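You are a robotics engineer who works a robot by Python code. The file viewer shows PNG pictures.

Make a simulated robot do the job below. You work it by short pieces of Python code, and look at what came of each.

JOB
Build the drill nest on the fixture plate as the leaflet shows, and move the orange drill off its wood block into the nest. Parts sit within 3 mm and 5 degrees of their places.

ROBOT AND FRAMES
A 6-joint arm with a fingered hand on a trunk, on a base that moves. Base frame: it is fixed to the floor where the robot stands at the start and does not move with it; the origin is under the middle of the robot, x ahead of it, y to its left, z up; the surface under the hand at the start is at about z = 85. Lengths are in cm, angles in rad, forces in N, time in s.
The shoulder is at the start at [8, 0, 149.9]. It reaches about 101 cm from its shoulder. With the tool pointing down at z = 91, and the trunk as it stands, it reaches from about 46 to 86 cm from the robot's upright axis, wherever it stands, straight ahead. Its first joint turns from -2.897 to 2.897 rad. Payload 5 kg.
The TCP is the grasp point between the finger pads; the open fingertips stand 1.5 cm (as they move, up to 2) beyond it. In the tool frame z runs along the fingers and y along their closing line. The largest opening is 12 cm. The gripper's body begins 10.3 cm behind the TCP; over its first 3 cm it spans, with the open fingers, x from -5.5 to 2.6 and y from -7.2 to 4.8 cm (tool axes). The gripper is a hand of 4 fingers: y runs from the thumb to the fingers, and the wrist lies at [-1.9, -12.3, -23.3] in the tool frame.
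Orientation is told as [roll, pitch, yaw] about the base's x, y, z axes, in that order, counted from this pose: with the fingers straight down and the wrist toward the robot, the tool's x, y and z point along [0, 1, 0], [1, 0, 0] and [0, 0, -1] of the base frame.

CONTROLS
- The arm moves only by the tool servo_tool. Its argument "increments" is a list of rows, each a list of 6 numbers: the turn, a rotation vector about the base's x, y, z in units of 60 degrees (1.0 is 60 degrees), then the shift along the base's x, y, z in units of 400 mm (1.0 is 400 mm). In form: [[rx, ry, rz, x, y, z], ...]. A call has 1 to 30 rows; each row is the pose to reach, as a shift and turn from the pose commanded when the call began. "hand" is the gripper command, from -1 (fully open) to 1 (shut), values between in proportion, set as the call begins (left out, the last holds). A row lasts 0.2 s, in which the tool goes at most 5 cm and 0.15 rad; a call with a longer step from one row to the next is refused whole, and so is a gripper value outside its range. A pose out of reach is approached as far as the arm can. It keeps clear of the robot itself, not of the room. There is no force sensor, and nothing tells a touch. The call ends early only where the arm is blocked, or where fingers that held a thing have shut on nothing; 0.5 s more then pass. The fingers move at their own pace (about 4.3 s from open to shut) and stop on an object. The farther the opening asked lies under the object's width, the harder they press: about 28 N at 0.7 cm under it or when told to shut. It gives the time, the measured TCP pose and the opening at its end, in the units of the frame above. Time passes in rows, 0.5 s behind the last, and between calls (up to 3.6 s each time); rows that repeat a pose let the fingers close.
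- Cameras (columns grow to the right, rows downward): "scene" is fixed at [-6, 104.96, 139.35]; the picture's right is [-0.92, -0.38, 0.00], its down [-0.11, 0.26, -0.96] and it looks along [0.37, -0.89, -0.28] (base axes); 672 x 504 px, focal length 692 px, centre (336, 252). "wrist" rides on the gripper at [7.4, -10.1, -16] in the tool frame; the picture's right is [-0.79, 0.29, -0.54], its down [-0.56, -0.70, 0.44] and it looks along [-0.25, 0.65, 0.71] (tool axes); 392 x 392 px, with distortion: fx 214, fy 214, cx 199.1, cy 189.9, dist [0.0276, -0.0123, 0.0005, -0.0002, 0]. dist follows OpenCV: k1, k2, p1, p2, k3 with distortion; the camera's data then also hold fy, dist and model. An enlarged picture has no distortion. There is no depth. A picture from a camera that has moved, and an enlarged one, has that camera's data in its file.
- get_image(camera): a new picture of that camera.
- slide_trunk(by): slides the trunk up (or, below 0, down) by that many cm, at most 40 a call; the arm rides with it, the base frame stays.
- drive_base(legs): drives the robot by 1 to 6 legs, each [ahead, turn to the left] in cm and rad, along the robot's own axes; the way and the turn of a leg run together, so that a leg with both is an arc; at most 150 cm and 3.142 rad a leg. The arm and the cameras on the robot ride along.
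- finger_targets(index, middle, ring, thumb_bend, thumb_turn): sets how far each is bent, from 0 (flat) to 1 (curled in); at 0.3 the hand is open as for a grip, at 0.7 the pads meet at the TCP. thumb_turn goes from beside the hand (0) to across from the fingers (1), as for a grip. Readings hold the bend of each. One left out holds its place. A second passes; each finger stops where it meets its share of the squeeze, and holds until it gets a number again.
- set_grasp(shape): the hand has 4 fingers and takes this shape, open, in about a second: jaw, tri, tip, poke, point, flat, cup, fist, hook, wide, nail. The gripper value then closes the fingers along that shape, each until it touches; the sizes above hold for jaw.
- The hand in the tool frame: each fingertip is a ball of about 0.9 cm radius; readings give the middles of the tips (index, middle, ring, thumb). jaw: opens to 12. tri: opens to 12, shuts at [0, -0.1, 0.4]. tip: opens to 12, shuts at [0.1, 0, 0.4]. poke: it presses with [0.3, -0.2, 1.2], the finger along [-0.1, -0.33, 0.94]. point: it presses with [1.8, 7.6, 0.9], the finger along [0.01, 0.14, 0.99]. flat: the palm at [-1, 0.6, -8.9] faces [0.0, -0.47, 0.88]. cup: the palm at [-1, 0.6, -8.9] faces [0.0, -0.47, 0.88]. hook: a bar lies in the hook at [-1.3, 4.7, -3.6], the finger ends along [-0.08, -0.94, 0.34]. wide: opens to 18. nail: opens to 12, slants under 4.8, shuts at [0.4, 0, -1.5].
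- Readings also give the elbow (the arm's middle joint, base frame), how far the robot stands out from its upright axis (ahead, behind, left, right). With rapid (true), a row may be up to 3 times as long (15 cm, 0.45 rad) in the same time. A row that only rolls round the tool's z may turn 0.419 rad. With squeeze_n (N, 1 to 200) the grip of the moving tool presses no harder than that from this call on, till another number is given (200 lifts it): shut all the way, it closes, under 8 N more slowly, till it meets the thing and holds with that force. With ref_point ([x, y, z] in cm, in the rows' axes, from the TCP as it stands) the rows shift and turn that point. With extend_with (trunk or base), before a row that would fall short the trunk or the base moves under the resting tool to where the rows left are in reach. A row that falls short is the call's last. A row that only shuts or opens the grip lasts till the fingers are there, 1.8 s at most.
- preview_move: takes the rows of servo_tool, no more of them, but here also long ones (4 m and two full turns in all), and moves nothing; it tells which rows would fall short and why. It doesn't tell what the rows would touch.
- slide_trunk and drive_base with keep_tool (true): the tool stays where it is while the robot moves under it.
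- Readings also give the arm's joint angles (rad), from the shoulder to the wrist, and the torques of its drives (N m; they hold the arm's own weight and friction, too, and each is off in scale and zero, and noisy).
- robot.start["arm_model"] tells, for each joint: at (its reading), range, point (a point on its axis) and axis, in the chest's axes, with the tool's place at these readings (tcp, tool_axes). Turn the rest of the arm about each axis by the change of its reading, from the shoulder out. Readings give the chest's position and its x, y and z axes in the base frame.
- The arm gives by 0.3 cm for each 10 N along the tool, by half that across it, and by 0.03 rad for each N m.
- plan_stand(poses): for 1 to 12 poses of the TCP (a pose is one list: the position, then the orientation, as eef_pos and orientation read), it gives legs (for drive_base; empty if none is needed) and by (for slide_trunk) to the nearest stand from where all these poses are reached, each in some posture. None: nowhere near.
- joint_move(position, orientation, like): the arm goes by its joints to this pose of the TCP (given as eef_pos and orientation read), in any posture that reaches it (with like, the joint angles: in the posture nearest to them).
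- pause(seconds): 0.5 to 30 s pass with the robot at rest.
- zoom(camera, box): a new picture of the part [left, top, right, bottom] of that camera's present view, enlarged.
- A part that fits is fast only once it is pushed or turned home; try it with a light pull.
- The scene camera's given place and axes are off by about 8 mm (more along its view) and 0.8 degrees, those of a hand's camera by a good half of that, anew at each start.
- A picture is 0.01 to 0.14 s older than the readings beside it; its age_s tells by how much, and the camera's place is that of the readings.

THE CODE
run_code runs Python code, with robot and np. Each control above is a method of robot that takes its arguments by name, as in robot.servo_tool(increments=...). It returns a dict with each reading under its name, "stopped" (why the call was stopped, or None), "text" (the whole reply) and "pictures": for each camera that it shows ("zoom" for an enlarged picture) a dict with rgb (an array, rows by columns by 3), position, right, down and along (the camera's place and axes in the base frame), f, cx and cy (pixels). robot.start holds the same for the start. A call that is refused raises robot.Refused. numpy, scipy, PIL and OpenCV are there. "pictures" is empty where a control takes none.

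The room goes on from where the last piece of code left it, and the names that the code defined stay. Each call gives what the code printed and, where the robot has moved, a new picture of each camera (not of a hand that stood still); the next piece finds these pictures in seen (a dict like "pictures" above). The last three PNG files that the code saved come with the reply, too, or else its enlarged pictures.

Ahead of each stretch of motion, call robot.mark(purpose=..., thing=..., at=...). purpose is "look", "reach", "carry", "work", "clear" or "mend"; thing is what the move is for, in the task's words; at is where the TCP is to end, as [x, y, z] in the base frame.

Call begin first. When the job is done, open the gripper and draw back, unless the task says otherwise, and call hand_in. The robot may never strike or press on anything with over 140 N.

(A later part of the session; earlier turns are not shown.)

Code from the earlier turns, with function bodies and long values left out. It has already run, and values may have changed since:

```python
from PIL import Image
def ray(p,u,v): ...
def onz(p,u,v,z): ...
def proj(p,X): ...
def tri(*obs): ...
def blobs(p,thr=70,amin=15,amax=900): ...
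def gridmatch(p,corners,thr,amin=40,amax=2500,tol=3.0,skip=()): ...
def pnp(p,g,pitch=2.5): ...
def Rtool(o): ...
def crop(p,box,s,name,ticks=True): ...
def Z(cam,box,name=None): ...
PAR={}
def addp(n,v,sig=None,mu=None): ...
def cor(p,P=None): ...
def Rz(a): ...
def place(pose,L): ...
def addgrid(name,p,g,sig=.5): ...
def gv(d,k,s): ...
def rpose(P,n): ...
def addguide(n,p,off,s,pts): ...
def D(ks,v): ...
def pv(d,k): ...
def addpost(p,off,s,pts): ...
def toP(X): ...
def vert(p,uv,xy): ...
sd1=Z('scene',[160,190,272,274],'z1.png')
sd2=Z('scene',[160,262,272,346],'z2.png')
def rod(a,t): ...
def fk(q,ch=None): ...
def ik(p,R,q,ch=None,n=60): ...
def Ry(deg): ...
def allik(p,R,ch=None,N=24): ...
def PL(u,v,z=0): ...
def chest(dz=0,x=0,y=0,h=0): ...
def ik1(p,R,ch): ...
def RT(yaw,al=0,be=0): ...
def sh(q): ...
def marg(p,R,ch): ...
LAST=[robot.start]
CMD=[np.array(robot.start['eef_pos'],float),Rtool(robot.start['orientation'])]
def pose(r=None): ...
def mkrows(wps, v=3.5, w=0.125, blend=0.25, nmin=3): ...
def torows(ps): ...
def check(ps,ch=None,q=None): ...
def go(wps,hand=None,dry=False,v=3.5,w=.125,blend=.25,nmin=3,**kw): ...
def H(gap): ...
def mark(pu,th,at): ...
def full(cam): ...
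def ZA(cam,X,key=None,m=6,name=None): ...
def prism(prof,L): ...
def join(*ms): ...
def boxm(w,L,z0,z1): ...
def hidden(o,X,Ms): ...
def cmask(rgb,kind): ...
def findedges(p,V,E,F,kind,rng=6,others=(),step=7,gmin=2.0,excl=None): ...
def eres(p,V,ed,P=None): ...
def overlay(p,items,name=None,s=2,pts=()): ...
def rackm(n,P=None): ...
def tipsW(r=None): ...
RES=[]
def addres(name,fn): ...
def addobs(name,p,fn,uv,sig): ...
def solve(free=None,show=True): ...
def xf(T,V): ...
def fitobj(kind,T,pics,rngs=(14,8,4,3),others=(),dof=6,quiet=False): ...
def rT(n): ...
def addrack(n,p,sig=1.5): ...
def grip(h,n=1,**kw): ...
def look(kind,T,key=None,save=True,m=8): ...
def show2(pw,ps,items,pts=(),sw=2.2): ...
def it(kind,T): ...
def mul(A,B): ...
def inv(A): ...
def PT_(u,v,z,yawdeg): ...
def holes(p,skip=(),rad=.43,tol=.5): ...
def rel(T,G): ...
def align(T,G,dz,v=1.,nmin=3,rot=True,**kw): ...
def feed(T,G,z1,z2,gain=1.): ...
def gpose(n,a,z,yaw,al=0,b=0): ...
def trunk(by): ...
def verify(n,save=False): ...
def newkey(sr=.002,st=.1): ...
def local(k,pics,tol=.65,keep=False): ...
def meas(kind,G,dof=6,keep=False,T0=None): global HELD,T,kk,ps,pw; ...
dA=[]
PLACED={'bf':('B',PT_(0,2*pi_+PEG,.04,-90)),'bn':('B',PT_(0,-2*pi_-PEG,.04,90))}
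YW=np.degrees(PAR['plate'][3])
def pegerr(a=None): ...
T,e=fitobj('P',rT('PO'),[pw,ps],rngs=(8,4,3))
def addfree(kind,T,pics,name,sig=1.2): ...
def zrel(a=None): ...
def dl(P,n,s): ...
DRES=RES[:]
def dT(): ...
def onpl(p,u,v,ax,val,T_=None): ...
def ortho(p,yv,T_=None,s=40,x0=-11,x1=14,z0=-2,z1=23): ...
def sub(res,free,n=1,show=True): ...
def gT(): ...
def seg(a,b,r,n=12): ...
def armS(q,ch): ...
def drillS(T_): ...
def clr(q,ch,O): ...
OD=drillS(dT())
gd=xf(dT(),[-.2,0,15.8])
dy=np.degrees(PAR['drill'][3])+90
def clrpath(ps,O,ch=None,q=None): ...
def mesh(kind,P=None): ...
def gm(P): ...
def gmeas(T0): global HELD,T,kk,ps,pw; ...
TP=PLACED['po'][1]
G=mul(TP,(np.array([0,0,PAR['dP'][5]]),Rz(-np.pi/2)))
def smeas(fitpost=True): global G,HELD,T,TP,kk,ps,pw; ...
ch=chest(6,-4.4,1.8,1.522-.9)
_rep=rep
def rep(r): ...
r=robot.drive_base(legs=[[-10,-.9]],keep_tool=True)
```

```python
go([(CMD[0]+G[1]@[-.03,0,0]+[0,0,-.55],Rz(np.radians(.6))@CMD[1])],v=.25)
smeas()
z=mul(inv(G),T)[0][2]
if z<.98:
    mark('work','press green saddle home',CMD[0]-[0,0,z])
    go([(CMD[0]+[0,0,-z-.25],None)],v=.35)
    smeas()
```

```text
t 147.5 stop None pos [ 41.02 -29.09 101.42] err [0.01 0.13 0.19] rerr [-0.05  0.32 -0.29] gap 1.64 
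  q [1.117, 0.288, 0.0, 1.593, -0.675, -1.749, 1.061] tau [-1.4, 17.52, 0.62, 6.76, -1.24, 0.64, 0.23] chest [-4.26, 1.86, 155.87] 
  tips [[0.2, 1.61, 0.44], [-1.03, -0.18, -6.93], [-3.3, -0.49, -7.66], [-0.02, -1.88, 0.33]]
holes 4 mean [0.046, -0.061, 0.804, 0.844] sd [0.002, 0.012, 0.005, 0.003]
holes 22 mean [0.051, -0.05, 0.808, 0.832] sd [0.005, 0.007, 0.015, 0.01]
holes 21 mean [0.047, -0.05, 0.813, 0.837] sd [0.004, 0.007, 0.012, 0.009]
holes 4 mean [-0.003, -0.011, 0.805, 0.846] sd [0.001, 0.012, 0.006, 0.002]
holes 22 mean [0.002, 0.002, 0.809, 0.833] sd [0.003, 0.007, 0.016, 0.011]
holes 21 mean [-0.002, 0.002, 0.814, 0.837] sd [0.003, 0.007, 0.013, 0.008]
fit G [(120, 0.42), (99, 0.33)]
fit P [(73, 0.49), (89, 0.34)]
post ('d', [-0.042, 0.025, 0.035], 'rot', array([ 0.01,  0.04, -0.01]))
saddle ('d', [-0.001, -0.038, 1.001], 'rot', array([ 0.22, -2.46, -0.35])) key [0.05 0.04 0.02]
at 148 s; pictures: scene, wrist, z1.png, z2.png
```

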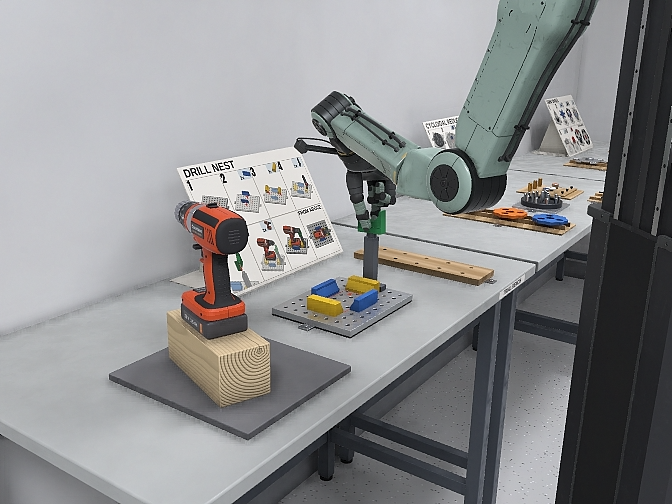

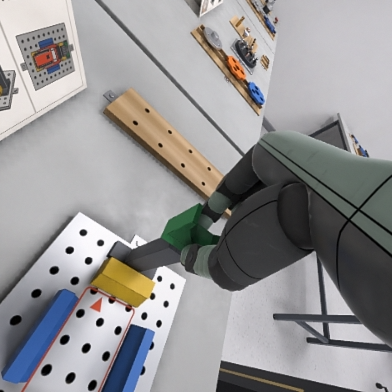

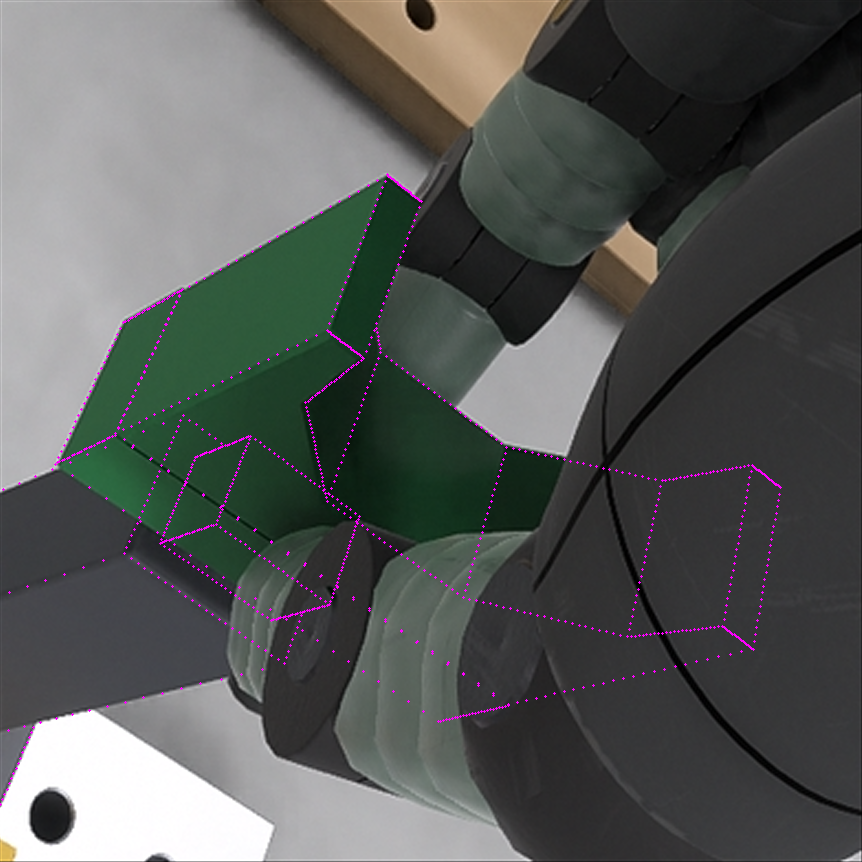

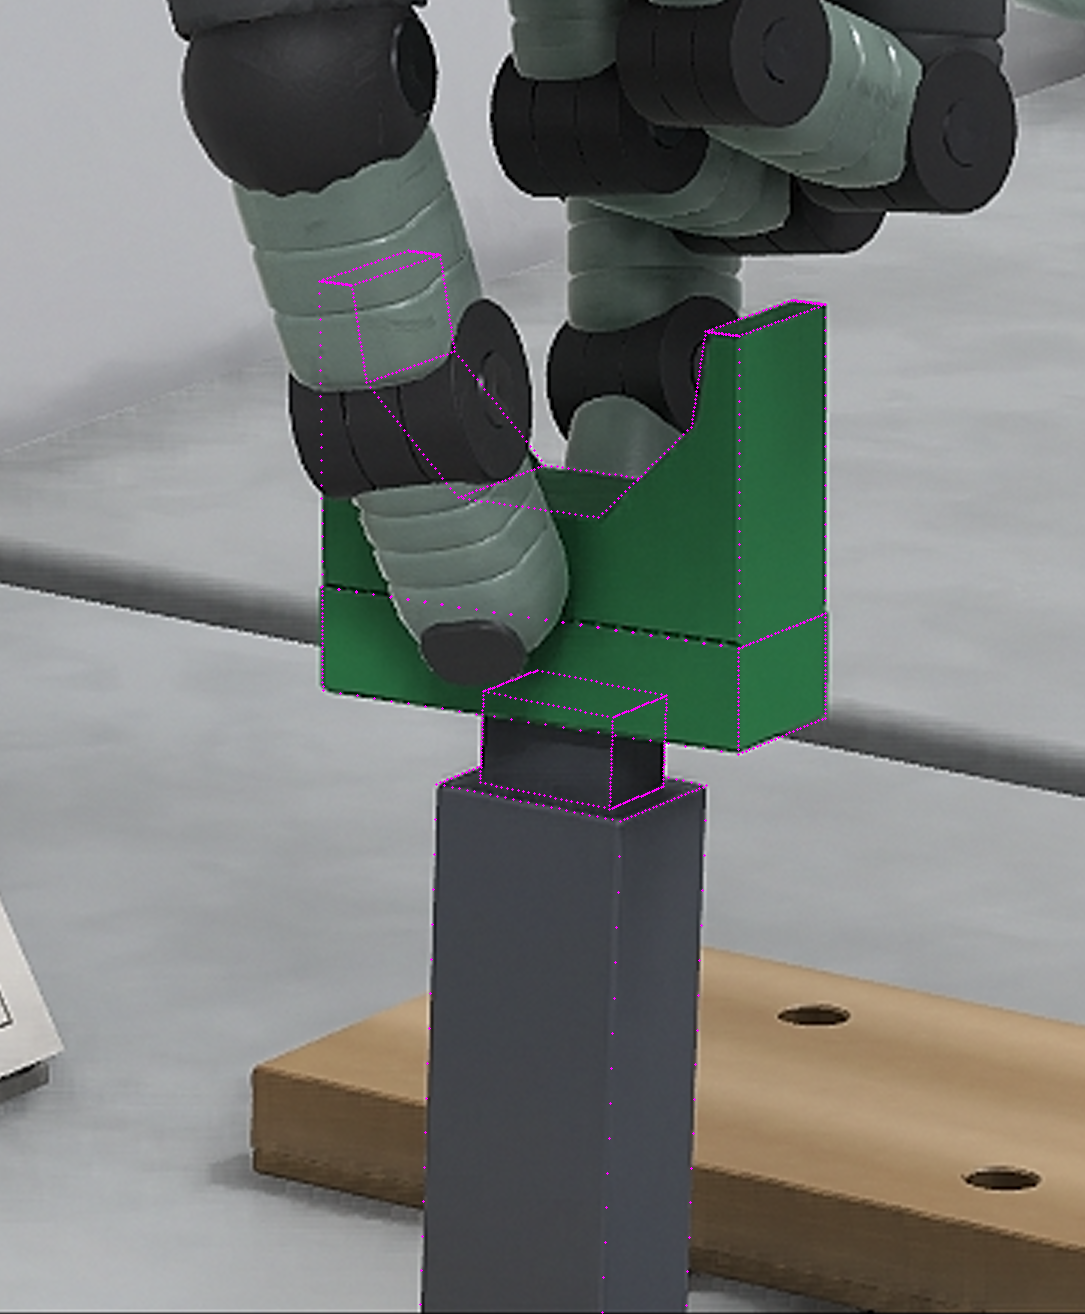

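```python
mark('work','press green saddle home',CMD[0]-[0,0,.85])
go([(CMD[0]+G[1]@[.1,.03,0]+[0,0,-.3],None)],v=.2)
smeas()
z=mul(inv(G),T)[0][2]
if z<.8:
    go([(CMD[0]+[0,0,-z-.15],None)],v=.3)
    smeas()
```

```text
t 148.6 stop None pos [ 40.89 -29.15 101.08] err [-0.02  0.08  0.15] rerr [-0.05  0.32 -0.29] gap 1.64 
  q [1.121, 0.283, 0.0, 1.592, -0.674, -1.74, 1.065] tau [-0.76, 17.13, 0.42, 6.26, -1.33, 0.48, 0.21] chest [-4.24, 1.86, 155.87] 
  tips [[0.2, 1.61, 0.44], [-1.03, -0.18, -6.93], [-3.3, -0.49, -7.66], [-0.02, -1.88, 0.33]]
holes 4 mean [-0.059, -0.125, 0.809, 0.85] sd [0.007, 0.008, 0.014, 0.007]
holes 22 mean [-0.058, -0.08, 0.812, 0.834] sd [0.018, 0.024, 0.018, 0.011]
holes 21 mean [-0.06, -0.078, 0.814, 0.843] sd [0.017, 0.022, 0.014, 0.009]
holes 4 mean [-0.002, -0.009, 0.803, 0.848] sd [0.002, 0.011, 0.011, 0.003]
holes 22 mean [0.001, 0.0, 0.811, 0.833] sd [0.003, 0.006, 0.017, 0.011]
holes 21 mean [-0.001, 0.003, 0.813, 0.838] sd [0.003, 0.006, 0.013, 0.009]
fit G [(113, 0.36), (99, 0.25)]
fit P [(76, 0.5), (83, 0.27)]
post ('d', [-0.033, 0.035, 0.037], 'rot', array([0.13, 0.11, 0.03]))
saddle ('d', [0.013, 0.012, 0.613], 'rot', array([-0.25,  0.67, -0.43])) key [ 0.04 -0.08 -0.11]
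t 149.8 stop None pos [ 41.03 -29.22 100.44] err [0.12 0.01 0.28] rerr [-0.13  0.22 -0.29] gap 1.64 
  q [1.119, 0.281, 0.0, 1.576, -0.672, -1.726, 1.077] tau [-0.35, 15.13, 0.56, 5.76, -0.86, 0.4, 0.26] chest [-4.26, 1.88, 155.88] 
  tips [[0.2, 1.61, 0.44], [-1.03, -0.18, -6.93], [-3.3, -0.49, -7.66], [-0.02, -1.88, 0.33]]
holes 3 mean [0.15, 0.019, 0.811, 0.845] sd [0.003, 0.008, 0.005, 0.006]
holes 21 mean [0.167, 0.007, 0.804, 0.827] sd [0.011, 0.019, 0.017, 0.01]
holes 20 mean [0.172, 0.002, 0.806, 0.832] sd [0.013, 0.018, 0.016, 0.011]
holes 4 mean [-0.003, -0.012, 0.801, 0.849] sd [0.001, 0.016, 0.023, 0.007]
holes 22 mean [-0.003, 0.003, 0.808, 0.832] sd [0.003, 0.007, 0.018, 0.009]
holes 21 mean [0.003, -0.001, 0.811, 0.835] sd [0.004, 0.008, 0.016, 0.009]
fit G [(116, 0.4), (98, 0.35)]
fit P [(69, 0.34), (70, 0.32)]
post ('d', [-0.022, 0.034, 0.038], 'rot', array([ 0.19, -0.09,  0.14]))
saddle ('d', [-0.004, 0.028, 0.062], 'rot', array([ 0.01, -0.2 , -0.13])) key [0.07 0.16 0.07]
at 150 s; pictures: scene, wrist, z1.png, z2.png
```

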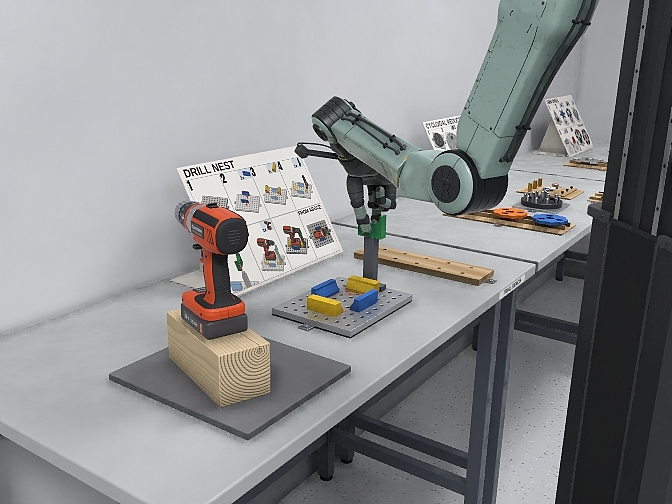

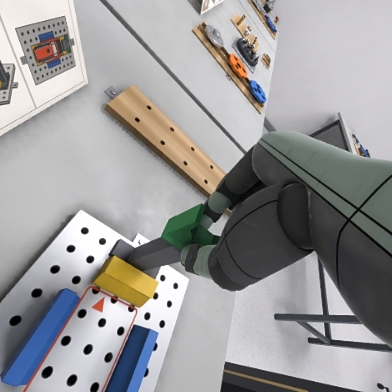

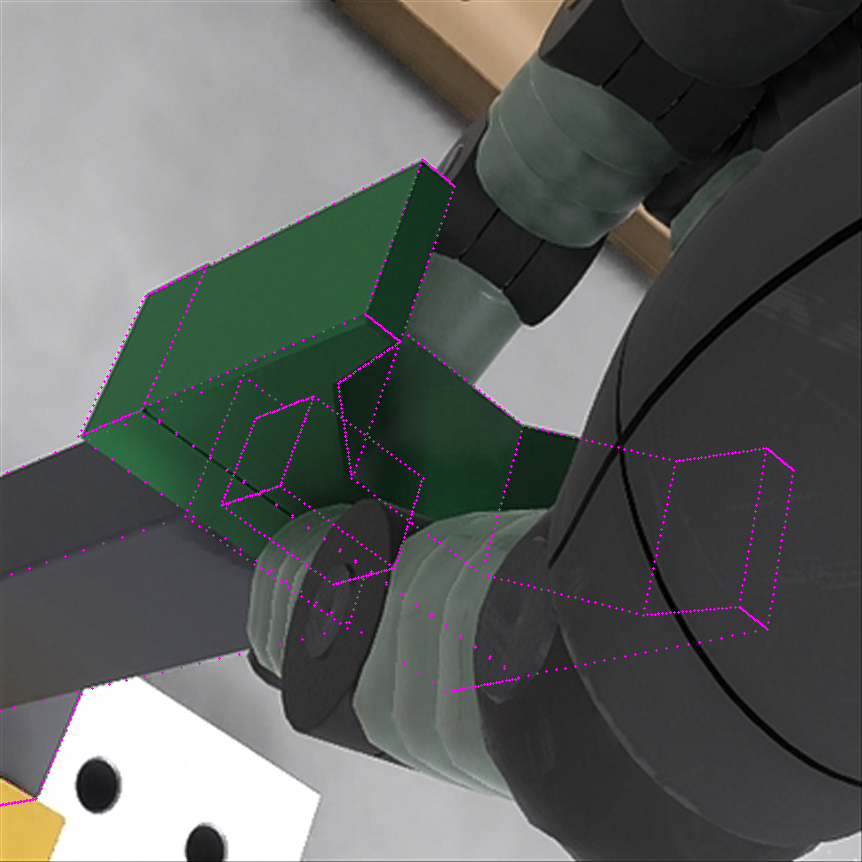

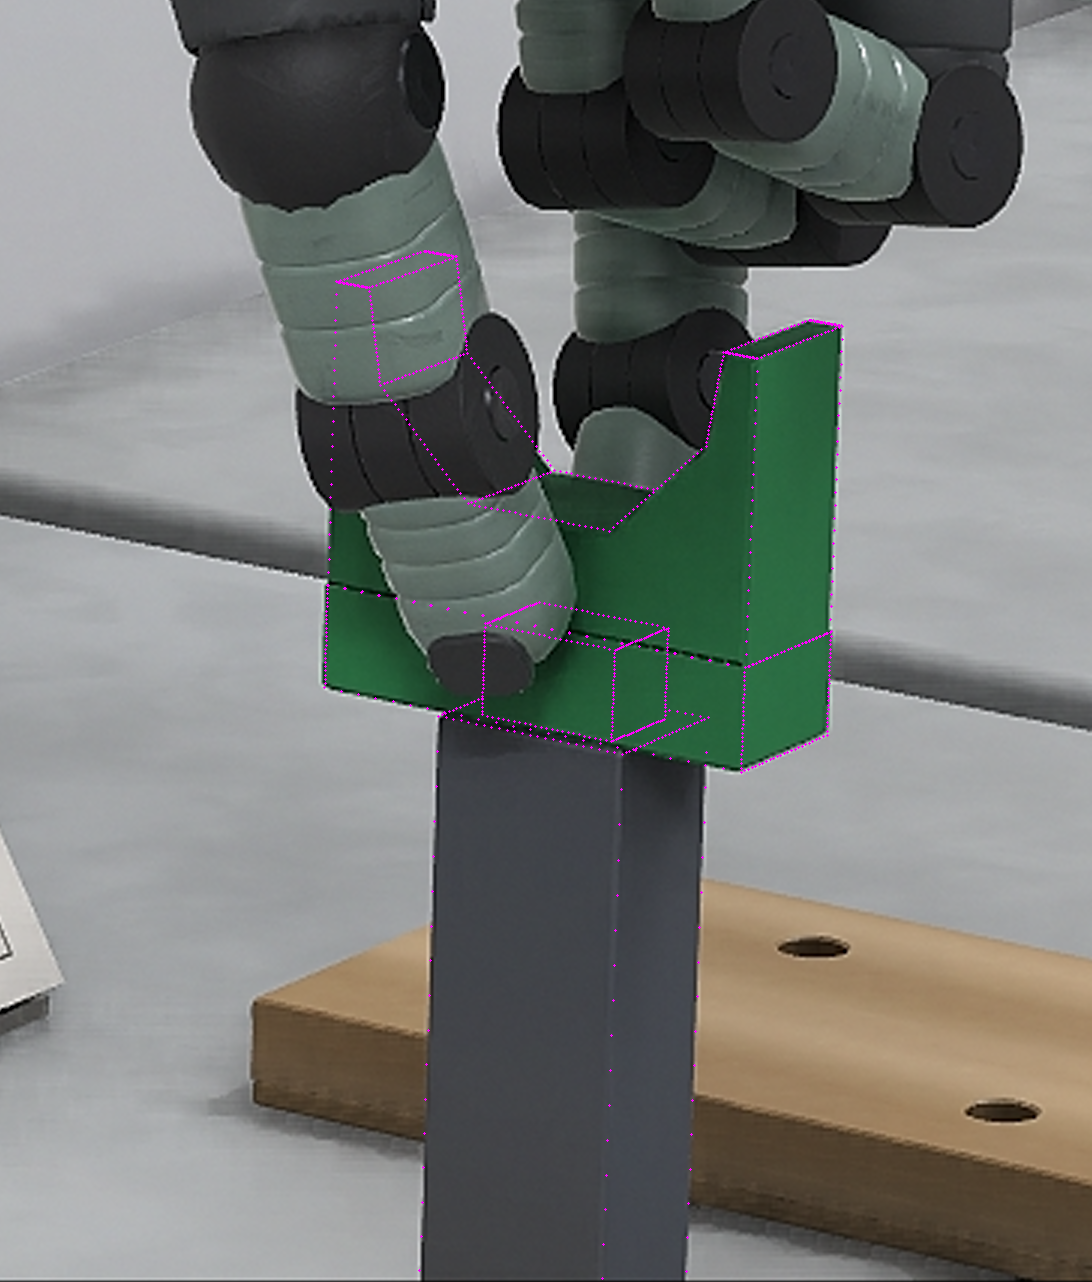

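```python
PLACED['po']=('P',TP);PLACED['g']=('G',T)
D0=mul(dT(),(np.array([.1,0,.4]),np.eye(3)))
dy=np.degrees(PAR['drill'][3])+90
gD=(xf(D0,[-.3,0,15.6]),RT(dy))
hovD=(gD[0]+[0,0,8.2],RT(dy,-6))
up=CMD[0]+[0,0,6.5]
wp=[(up,None),(up+(hovD[0]-up)*[.5,.5,.85],RT(-22,-6)),hovD]
ps_=mkrows(wp,blend=.5,v=3);bad=check(ps_);print(clrpath(ps_,OD))
t=robot.preview_move(increments=torows(ps_))['text'];print(t)
if not bad and t.startswith('every row'):
    mark('clear','green saddle',up)
    grip(H(4.2))
    mark('reach','orange drill',gD[0])
    go(wp,blend=.5,v=3,hand=-1)
    rep(robot.set_grasp(shape='jaw'))
    k=newkey(.004,.3)
    Vd=xf(D0,[[a,b,c] for a in(-8,11) for b in(-4,4) for c in(0,21)])
    dC=ZA('wrist',Vd,k);dC2=ZA('wrist',xf(D0,[[a,b,c] for a in(-6,6) for b in(-4,4) for c in(0,7)]),k)
    Image.fromarray(np.hstack([overlay(p,[],None,2.2,pts=place(PAR['drill'],[dl(PAR,n,-1) for n in('s1','s2','s3','s4')])) for p in (dC,dC2)])).save('z1.png')
    p=ZA('scene',np.vstack([it(*PLACED[m])[0] for m in PLACED]));overlay(p,[it(*PLACED[m]) for m in PLACED],'z2.png')
```

```text
rows 27 bad [] qmin [ 0.56  0.11  1.59 -0.69 -1.92 -0.68] qmax [ 1.12  0.31  2.37  0.48 -1.73  1.06]
{'up': 20.7, 'el': 20.7, 'fa': 16.8, 'wr': 11.2, 'hand': 7.2, 'cam': 18.1}
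every row is in reach
fingertips at the last pose, as now bent (base frame): [[50.8, 20.3, 118.1], [50.2, 18.5, 125.6], [51.8, 17.1, 126.6], [49.0, 17.2, 118.3]]
t 151.5 stop None pos [ 41.06 -29.07 100.25] err [0.15 0.16 0.09] rerr [-0.05  0.32 -0.29] gap 4.08 
  q [1.119, 0.279, 0.0, 1.571, -0.672, -1.724, 1.079] tau [0.22, 17.75, -0.28, 6.85, -1.22, 0.59, 0.25] chest [-4.24, 1.86, 155.87] 
  tips [[-0.02, 3.03, 0.54], [-1.21, -0.37, -5.74], [-3.24, -0.88, -6.67], [0.04, -3.11, 0.39]]
t 157.2 stop None pos [ 50.16  18.94 118.73] err [0.15 0.18 0.23] rerr [-0.2   0.11  0.11] gap 11.27 
  q [0.552, 0.311, 0.0, 2.143, 0.482, -1.927, -0.681] tau [-0.98, 16.14, 0.59, 4.46, 0.59, 1.26, 0.23] chest [-4.23, 1.87, 155.87] 
  tips [[-0.09, 6.72, 0.39], [-1.06, -0.46, -5.6], [-3.24, -0.88, -6.67], [-0.03, -6.92, 0.3]]
t 158.4 stop None pos [ 50.13  18.9  118.7 ] err [0.12 0.14 0.2 ] rerr [-0.03  0.07 -0.  ] gap 10.89 
  q [0.553, 0.309, 0.0, 2.145, 0.483, -1.925, -0.679] tau [0.1, 17.11, 1.11, 5.82, 0.58, 1.51, 0.3] chest [-4.24, 1.88, 155.87] 
  tips [[0.71, 6.77, 0.47], [-1.51, 6.07, 0.36], [-3.5, 5.84, 0.25], [-0.03, -6.92, 0.3]]
at 162 s; pictures: scene, wrist, z1.png, z2.png
```

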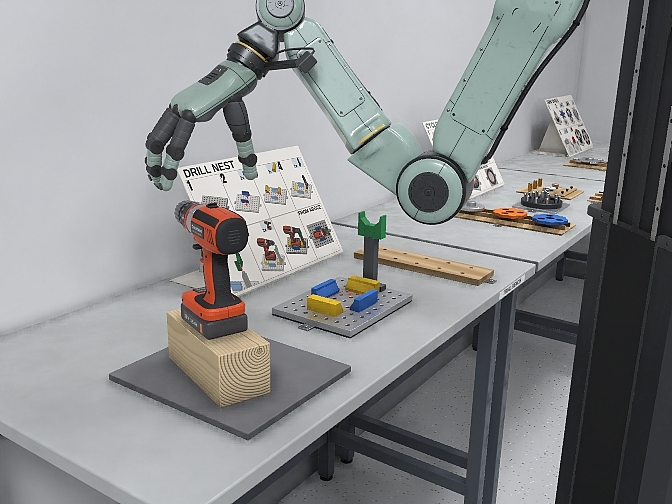

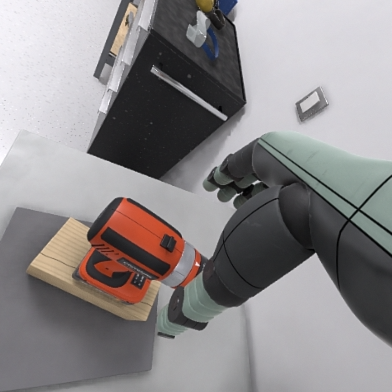

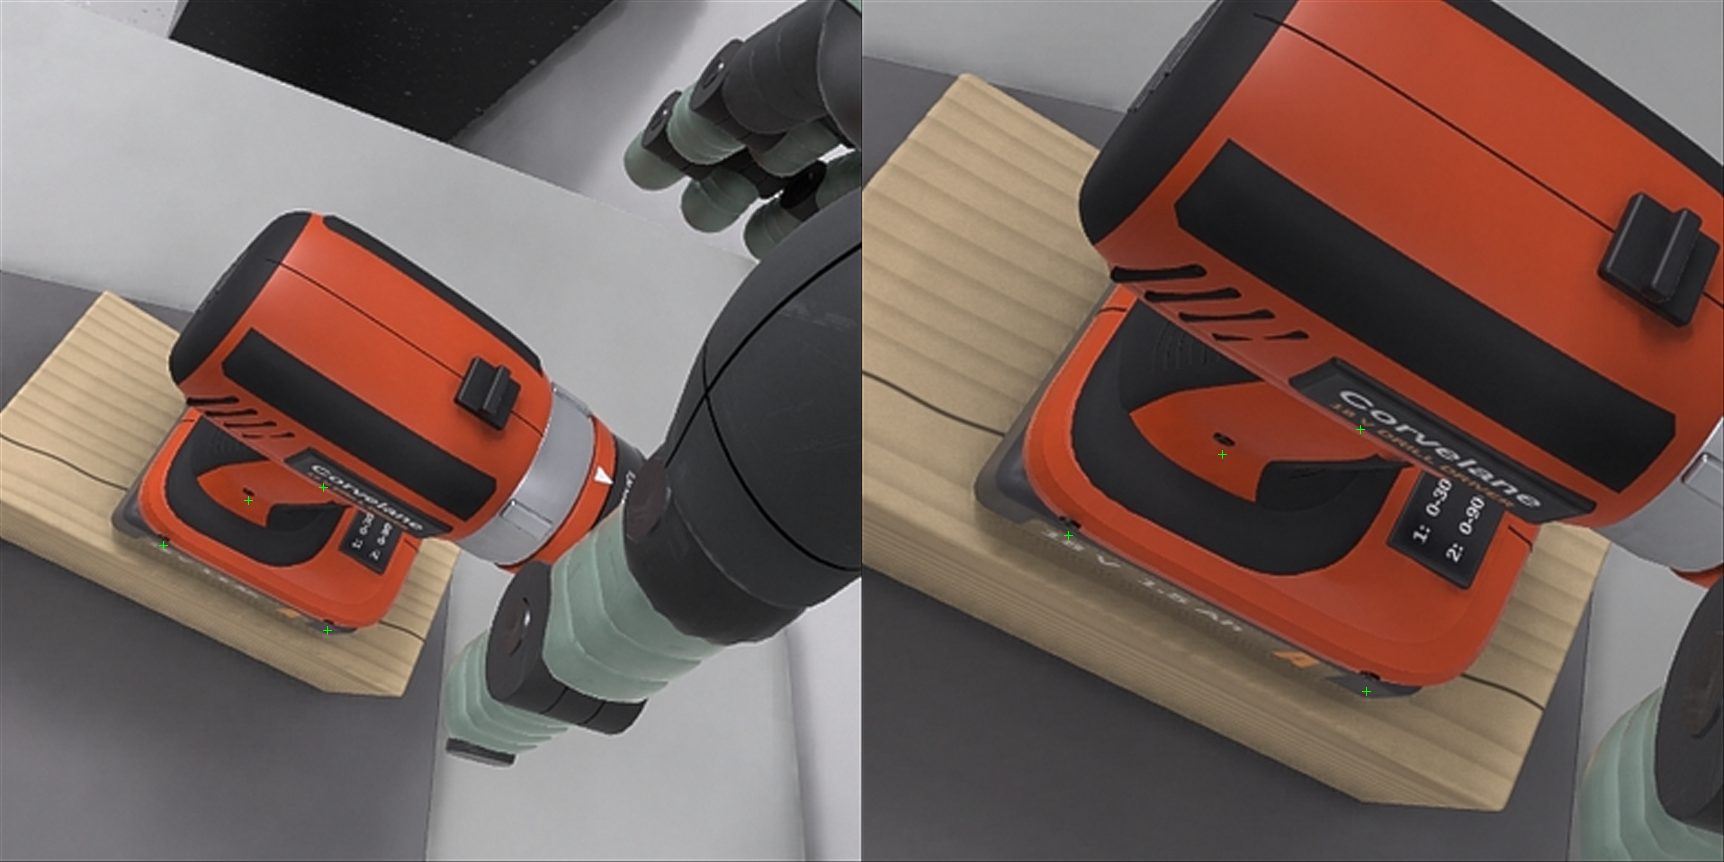

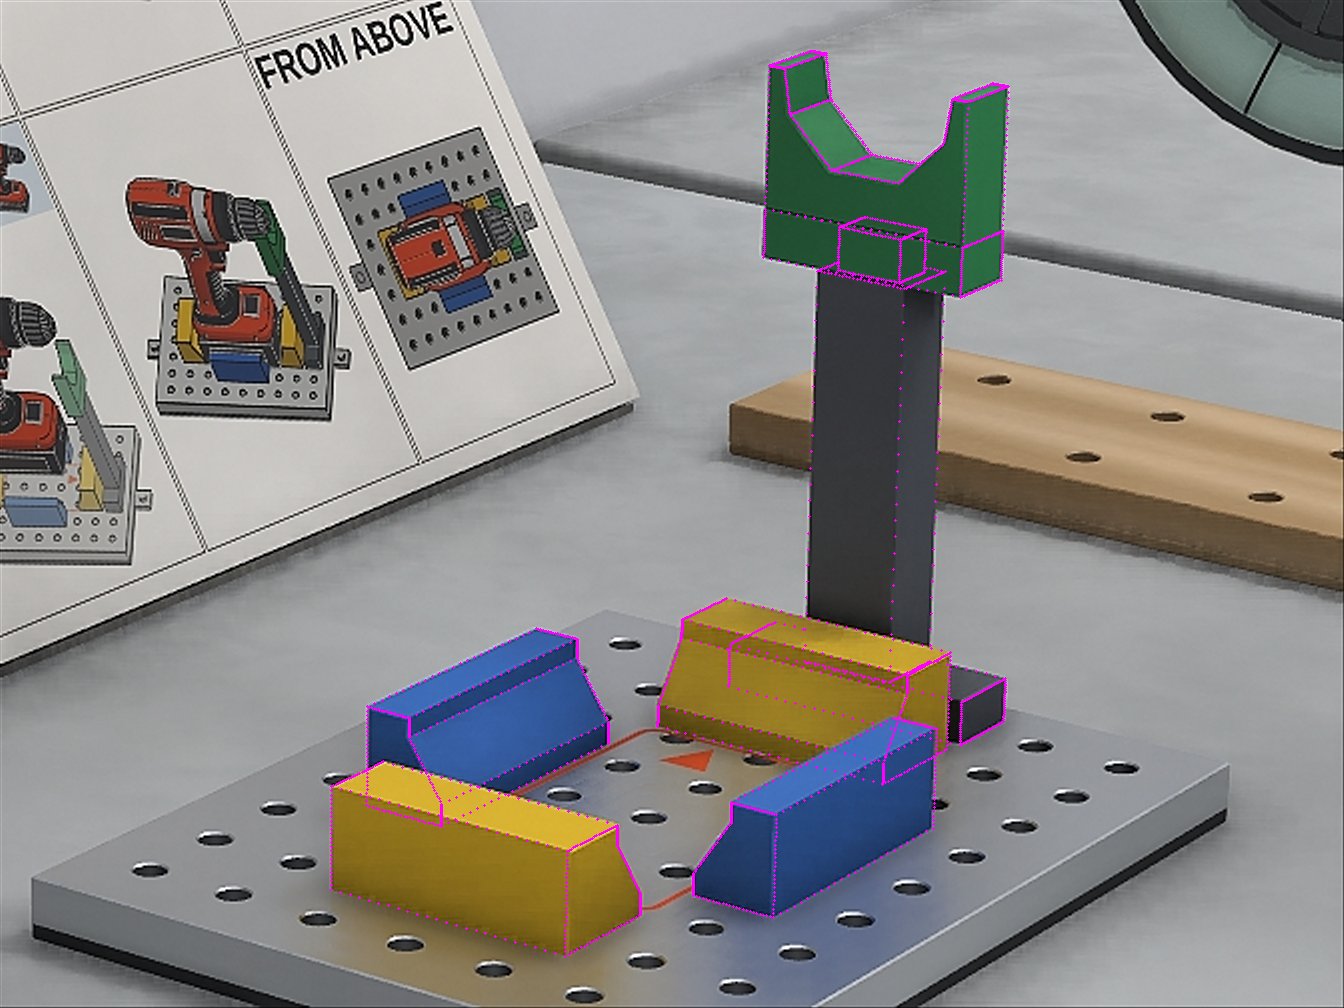

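```python
for n,v in dict(a1=[-6.9,1.7,19.5],a2=[-6.9,2.7,18.3],a3=[.7,1.7,19.5],a4=[.7,2.7,18.3],l1=[-3.8,3,17.8],l2=[.7,3,17.8],l3=[-3.8,3,15.8],l4=[.7,3,15.8],m1=[-7.3,0,19.5],m2=[-5.1,0,5.1]).items(): addp(n,v,[1,1 if n[0]!='m' else .02,1])
n0=len(RES)
def dob(p,side,d,s=1,off=(0,0)):
    addobs('d',p,lambda P:place(P['drill'],[dl(P,n,side) for n in d]),(np.array(list(d.values()),float)-off)/s,1)
dob(dC2,-1,dict(a1=(1229,140),a2=(1179,231),a3=(1674,417),a4=(1620,493),l1=(1334,357),l2=(1597,507),l3=(1290,381),m1=(1283,24),m2=(1124,308),s1=(1070,523),s2=(1368,676),s3=(1223,439)),2.2,(862,0))
dob(sd1,1,dict(a1=(356,180),a2=(329,233),a3=(230,115),a4=(196,166),l1=(264,223),l2=(185,184),l3=(265,297),l4=(187,253),m1=(431,169)))
dob(sd2,1,dict(m2=(407,270)))
dob(dA[0],-1,dict(l3=(562,27),l4=(598,172)),1.6)
DRES+=RES[n0:];del RES[n0:]
LM='s1 s2 s3 s4 a1 a2 a3 a4 l1 l2 l3 l4 m1 m2'.split()
sub(DRES,['drill',k]+LM,5)
D0=mul(dT(),(np.array([.1,0,.4]),np.eye(3)))
print(xf(inv(D0),tipsW()+PAR[k][3:]))
st=ZA('scene',tipsW());overlay(st,[],'z2.png',2,pts=tipsW()+PAR[k][3:])
Image.fromarray(ortho(dA[0],-3.5,D0)).save('z1.png')
print('button',onpl(sd1,205,341,0,-.4,D0))
```

```text
drill [50.18, 18.656, 94.3, -0.57] +- 
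k49 [-0.0008, 0.0013, 0.0007, 0.0273, -0.2266, -0.0669] +- 
s1 [-3.495, 3.693, 4.164] +- [0.017, 0.019, 0.016]
s2 [3.495, 3.719, 4.188] +- [0.017, 0.033, 0.019]
s3 [-2.291, 1.744, 6.873] +- [0.027, 0.029, 0.019]
s4 [-1.674, 1.741, 12.477] +- [0.047, 0.036, 0.024]
a1 [-6.868, 1.726, 19.376] +- [0.059, 0.036, 0.031]
a2 [-6.663, 2.46, 18.109] +- [0.06, 0.04, 0.032]
a3 [0.587, 1.657, 19.351] +- [0.075, 0.04, 0.036]
a4 [0.825, 2.534, 18.095] +- [0.072, 0.038, 0.037]
l1 [-3.866, 2.824, 17.758] +- [0.054, 0.031, 0.032]
l2 [0.781, 2.815, 17.685] +- [0.071, 0.039, 0.037]
l3 [-3.742, 2.815, 15.849] +- [0.044, 0.029, 0.024]
l4 [0.694, 2.907, 15.885] +- [0.047, 0.036, 0.03]
m1 [-7.199, -0.019, 19.482] +- [0.057, 0.02, 0.029]
m2 [-5.07, 0.001, 5.118] +- [0.052, 0.017, 0.035]
[('d', 0.4), ('d', 0.26), ('d', 0.31), ('d', 0.42), ('d0', 0.0), ('d', 1.03), ('d', 0.79), ('d', 0.17), ('d', 1.95)]
[[-0.75  6.78 23.39]
 [ 1.44  6.07 23.73]
 [ 3.41  5.83 24.04]
 [-0.1  -6.92 23.64]]
button [-0.4   2.96 13.47]
at 165 s; pictures: z2.png, z1.png
```

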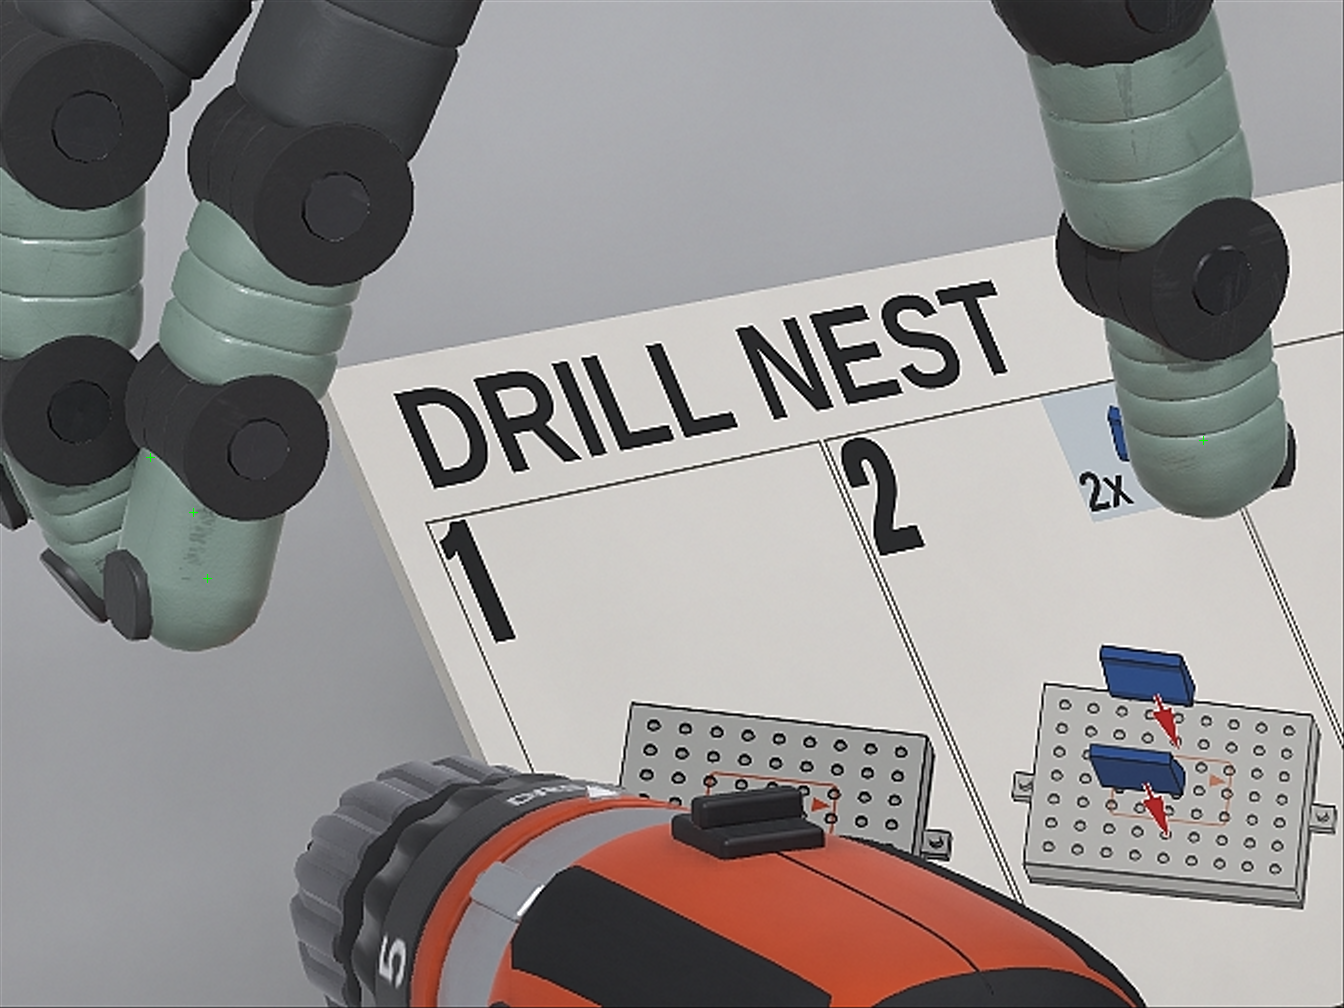

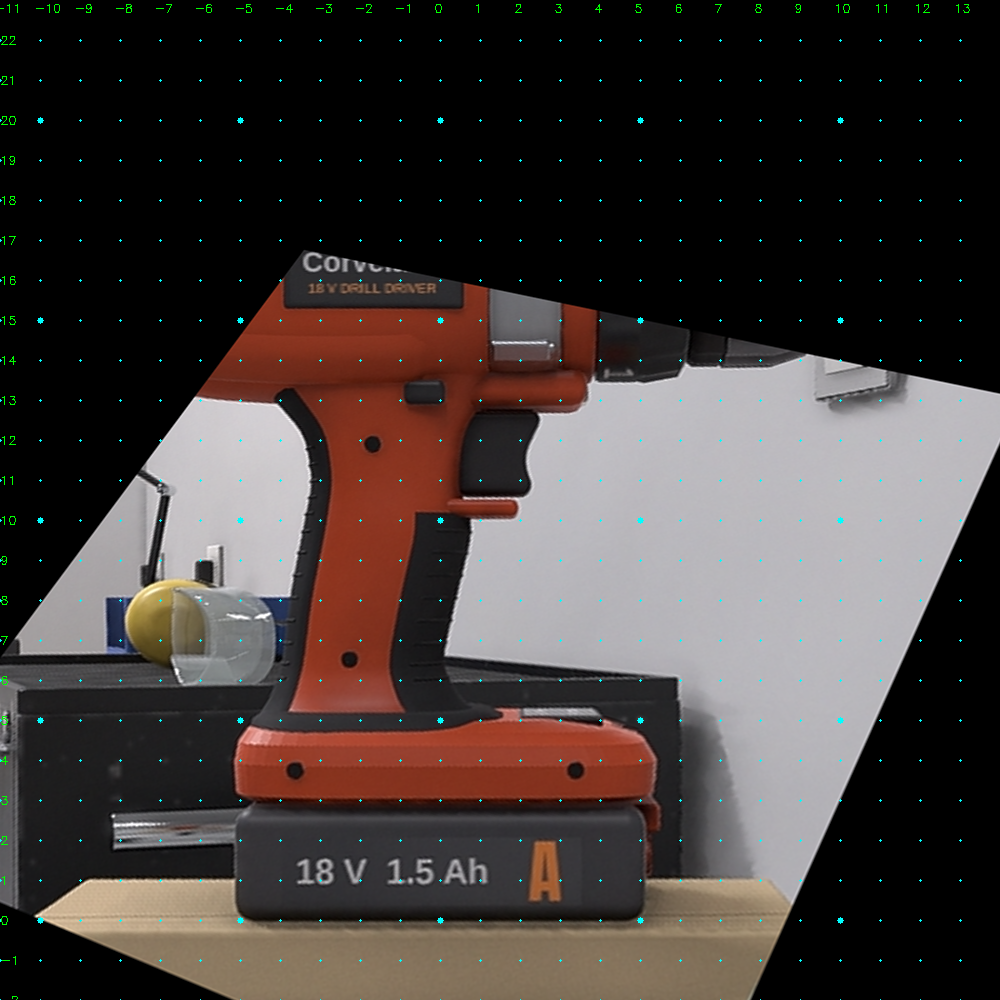

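```python
dy=np.degrees(PAR['drill'][3])+90
gD=(xf(D0,[-.3,0,15.65])-(PAR[k][3:]+pose()[0]-CMD[0])*[1,1,.5],RT(dy))
go([(gD[0]+[0,0,3],gD[1]),gD],v=2,hand=H(8.5))
k=newkey(.004,.3);print(xf(inv(D0),tipsW()))
r=grip(1,squeeze_n=200)
r=grip(1) if r['finger_gap']>6 else r
def dlook(Dt,k):
    Vd=xf(Dt,[[a,b,c] for a in(-8,11) for b in(-4,4) for c in(0,21)])
    return ZA('wrist',Vd,k),ZA('scene',Vd)
def lm(side,names=LM): return np.array([dl(PAR,n,side) for n in names])-[.1,0,.4]
pw,ps=dlook(D0,k)
overlay(pw,[],'z1.png',2.5,pts=xf(D0,lm(-1)));overlay(ps,[],'z2.png',2,pts=xf(D0,lm(1)));
```

```text
t 168.4 stop None pos [ 49.99  19.   110.27] err [ 0.12  0.15 -0.01] rerr [-0.02  0.08  0.07] gap 8.46 
  q [0.585, 0.22, 0.0, 1.974, 0.532, -1.766, -0.756] tau [-0.39, 15.88, 1.05, 7.23, 0.84, 1.09, 0.22] chest [-4.22, 1.87, 155.87] 
  tips [[0.67, 5.1, 0.47], [-1.46, 5.23, 0.42], [-3.49, 5.16, -0.08], [0.01, -5.19, 0.34]]
[[-1.12  5.29 15.1 ]
 [ 1.01  5.42 15.14]
 [ 3.04  5.35 15.64]
 [-0.45 -5.   15.24]]
t 170.7 stop None pos [ 50.    18.99 110.23] err [ 0.13  0.14 -0.05] rerr [-0.16  0.17  0.3 ] gap 4.21 
  q [0.585, 0.222, 0.0, 1.97, 0.532, -1.768, -0.759] tau [-2.05, 16.43, -0.08, 6.63, 0.86, 1.18, 0.18] chest [-4.24, 1.89, 155.87] 
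  tips [[0.73, 3.09, 0.52], [-1.45, 2.97, 0.5], [-3.68, 2.93, -0.05], [0.06, -3.38, 0.24]]
at 171 s; pictures: scene, wrist, z1.png, z2.png
```

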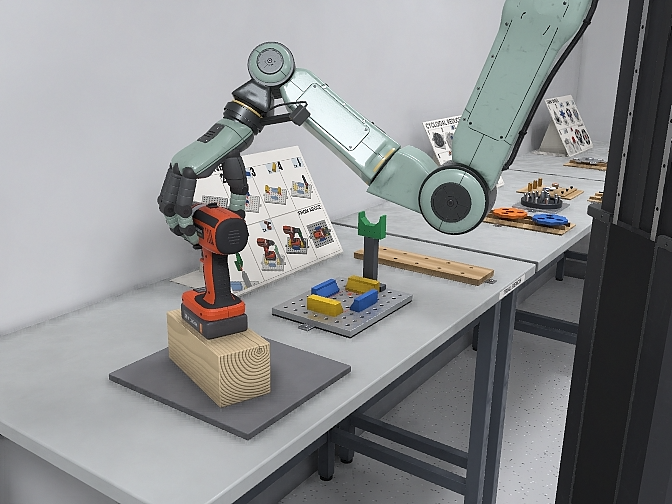

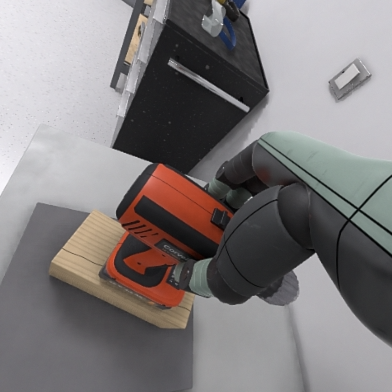

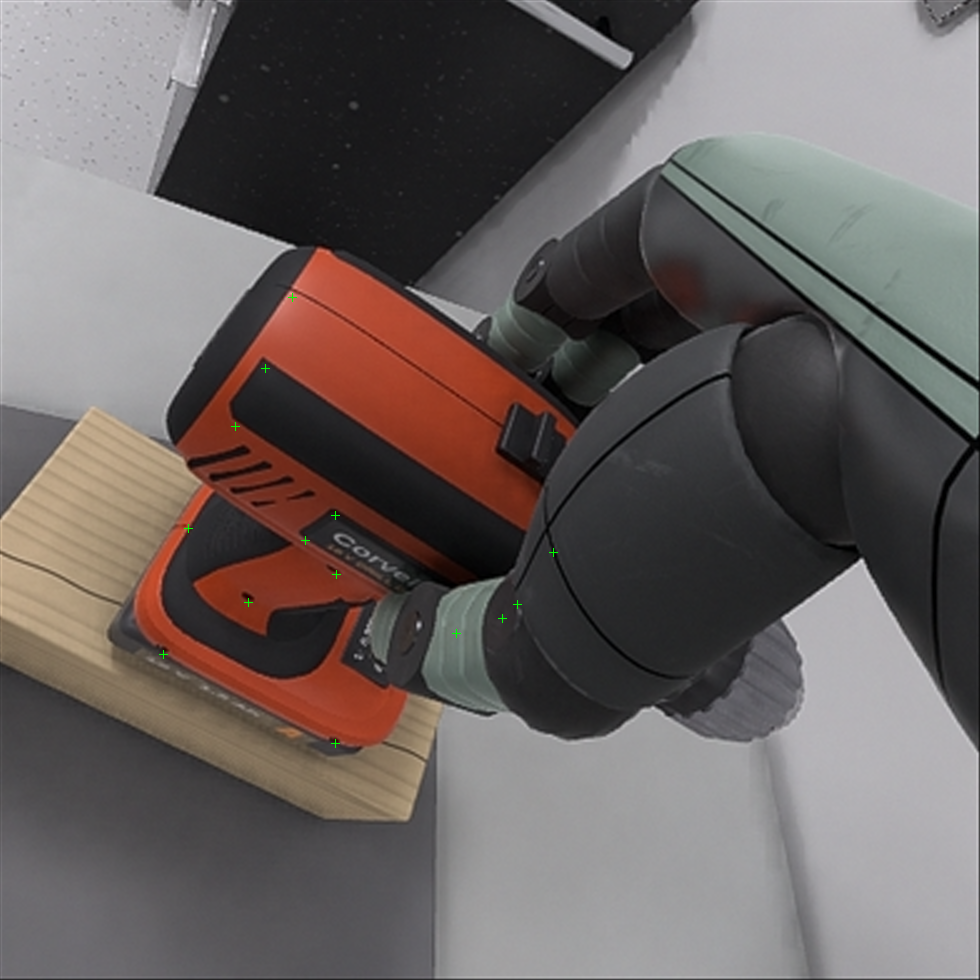

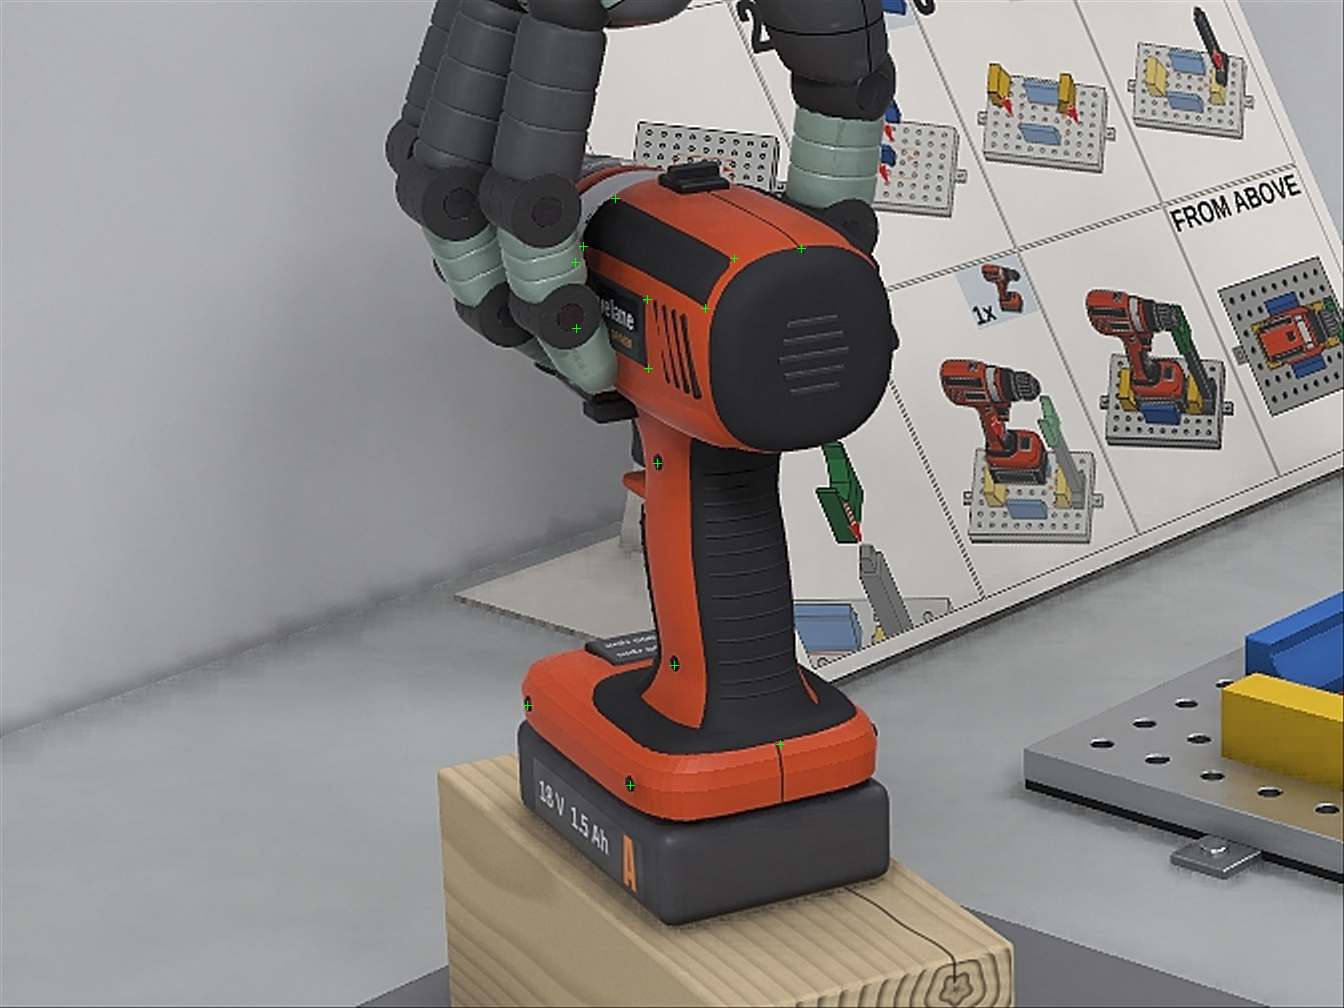

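```python
HELD=mul(inv((pose()[0]+[0,-.18,0],pose()[1])),D0)
GD=PT_(0,0,.04,0)
mark('carry','orange drill',mul(GD,inv(HELD))[0])
r=go([(CMD[0]+[0,0,2.6],None)],v=.6)
k=newkey(.004,.3);Dt=mul(pose(),HELD);pw,ps=dlook(Dt,k)
overlay(pw,[],'z1.png',2.5,pts=xf(Dt,lm(-1)));overlay(ps,[],'z2.png',2,pts=xf(Dt,lm(1)));
```

```text
t 173.1 stop None pos [ 49.86  18.99 112.86] err [-0.01  0.14 -0.02] rerr [-0.1   0.06  0.13] gap 4.11 
  q [0.585, 0.251, 0.0, 2.018, 0.541, -1.831, -0.716] tau [-0.98, 19.78, 1.28, 8.21, 1.42, 1.8, 0.17] chest [-3.9, 1.95, 155.87] 
  tips [[0.73, 3.09, 0.52], [-1.45, 2.97, 0.5], [-3.58, 2.89, 0.04], [-0.04, -3.34, 0.36]]
at 173 s; pictures: scene, wrist, z1.png, z2.png
```

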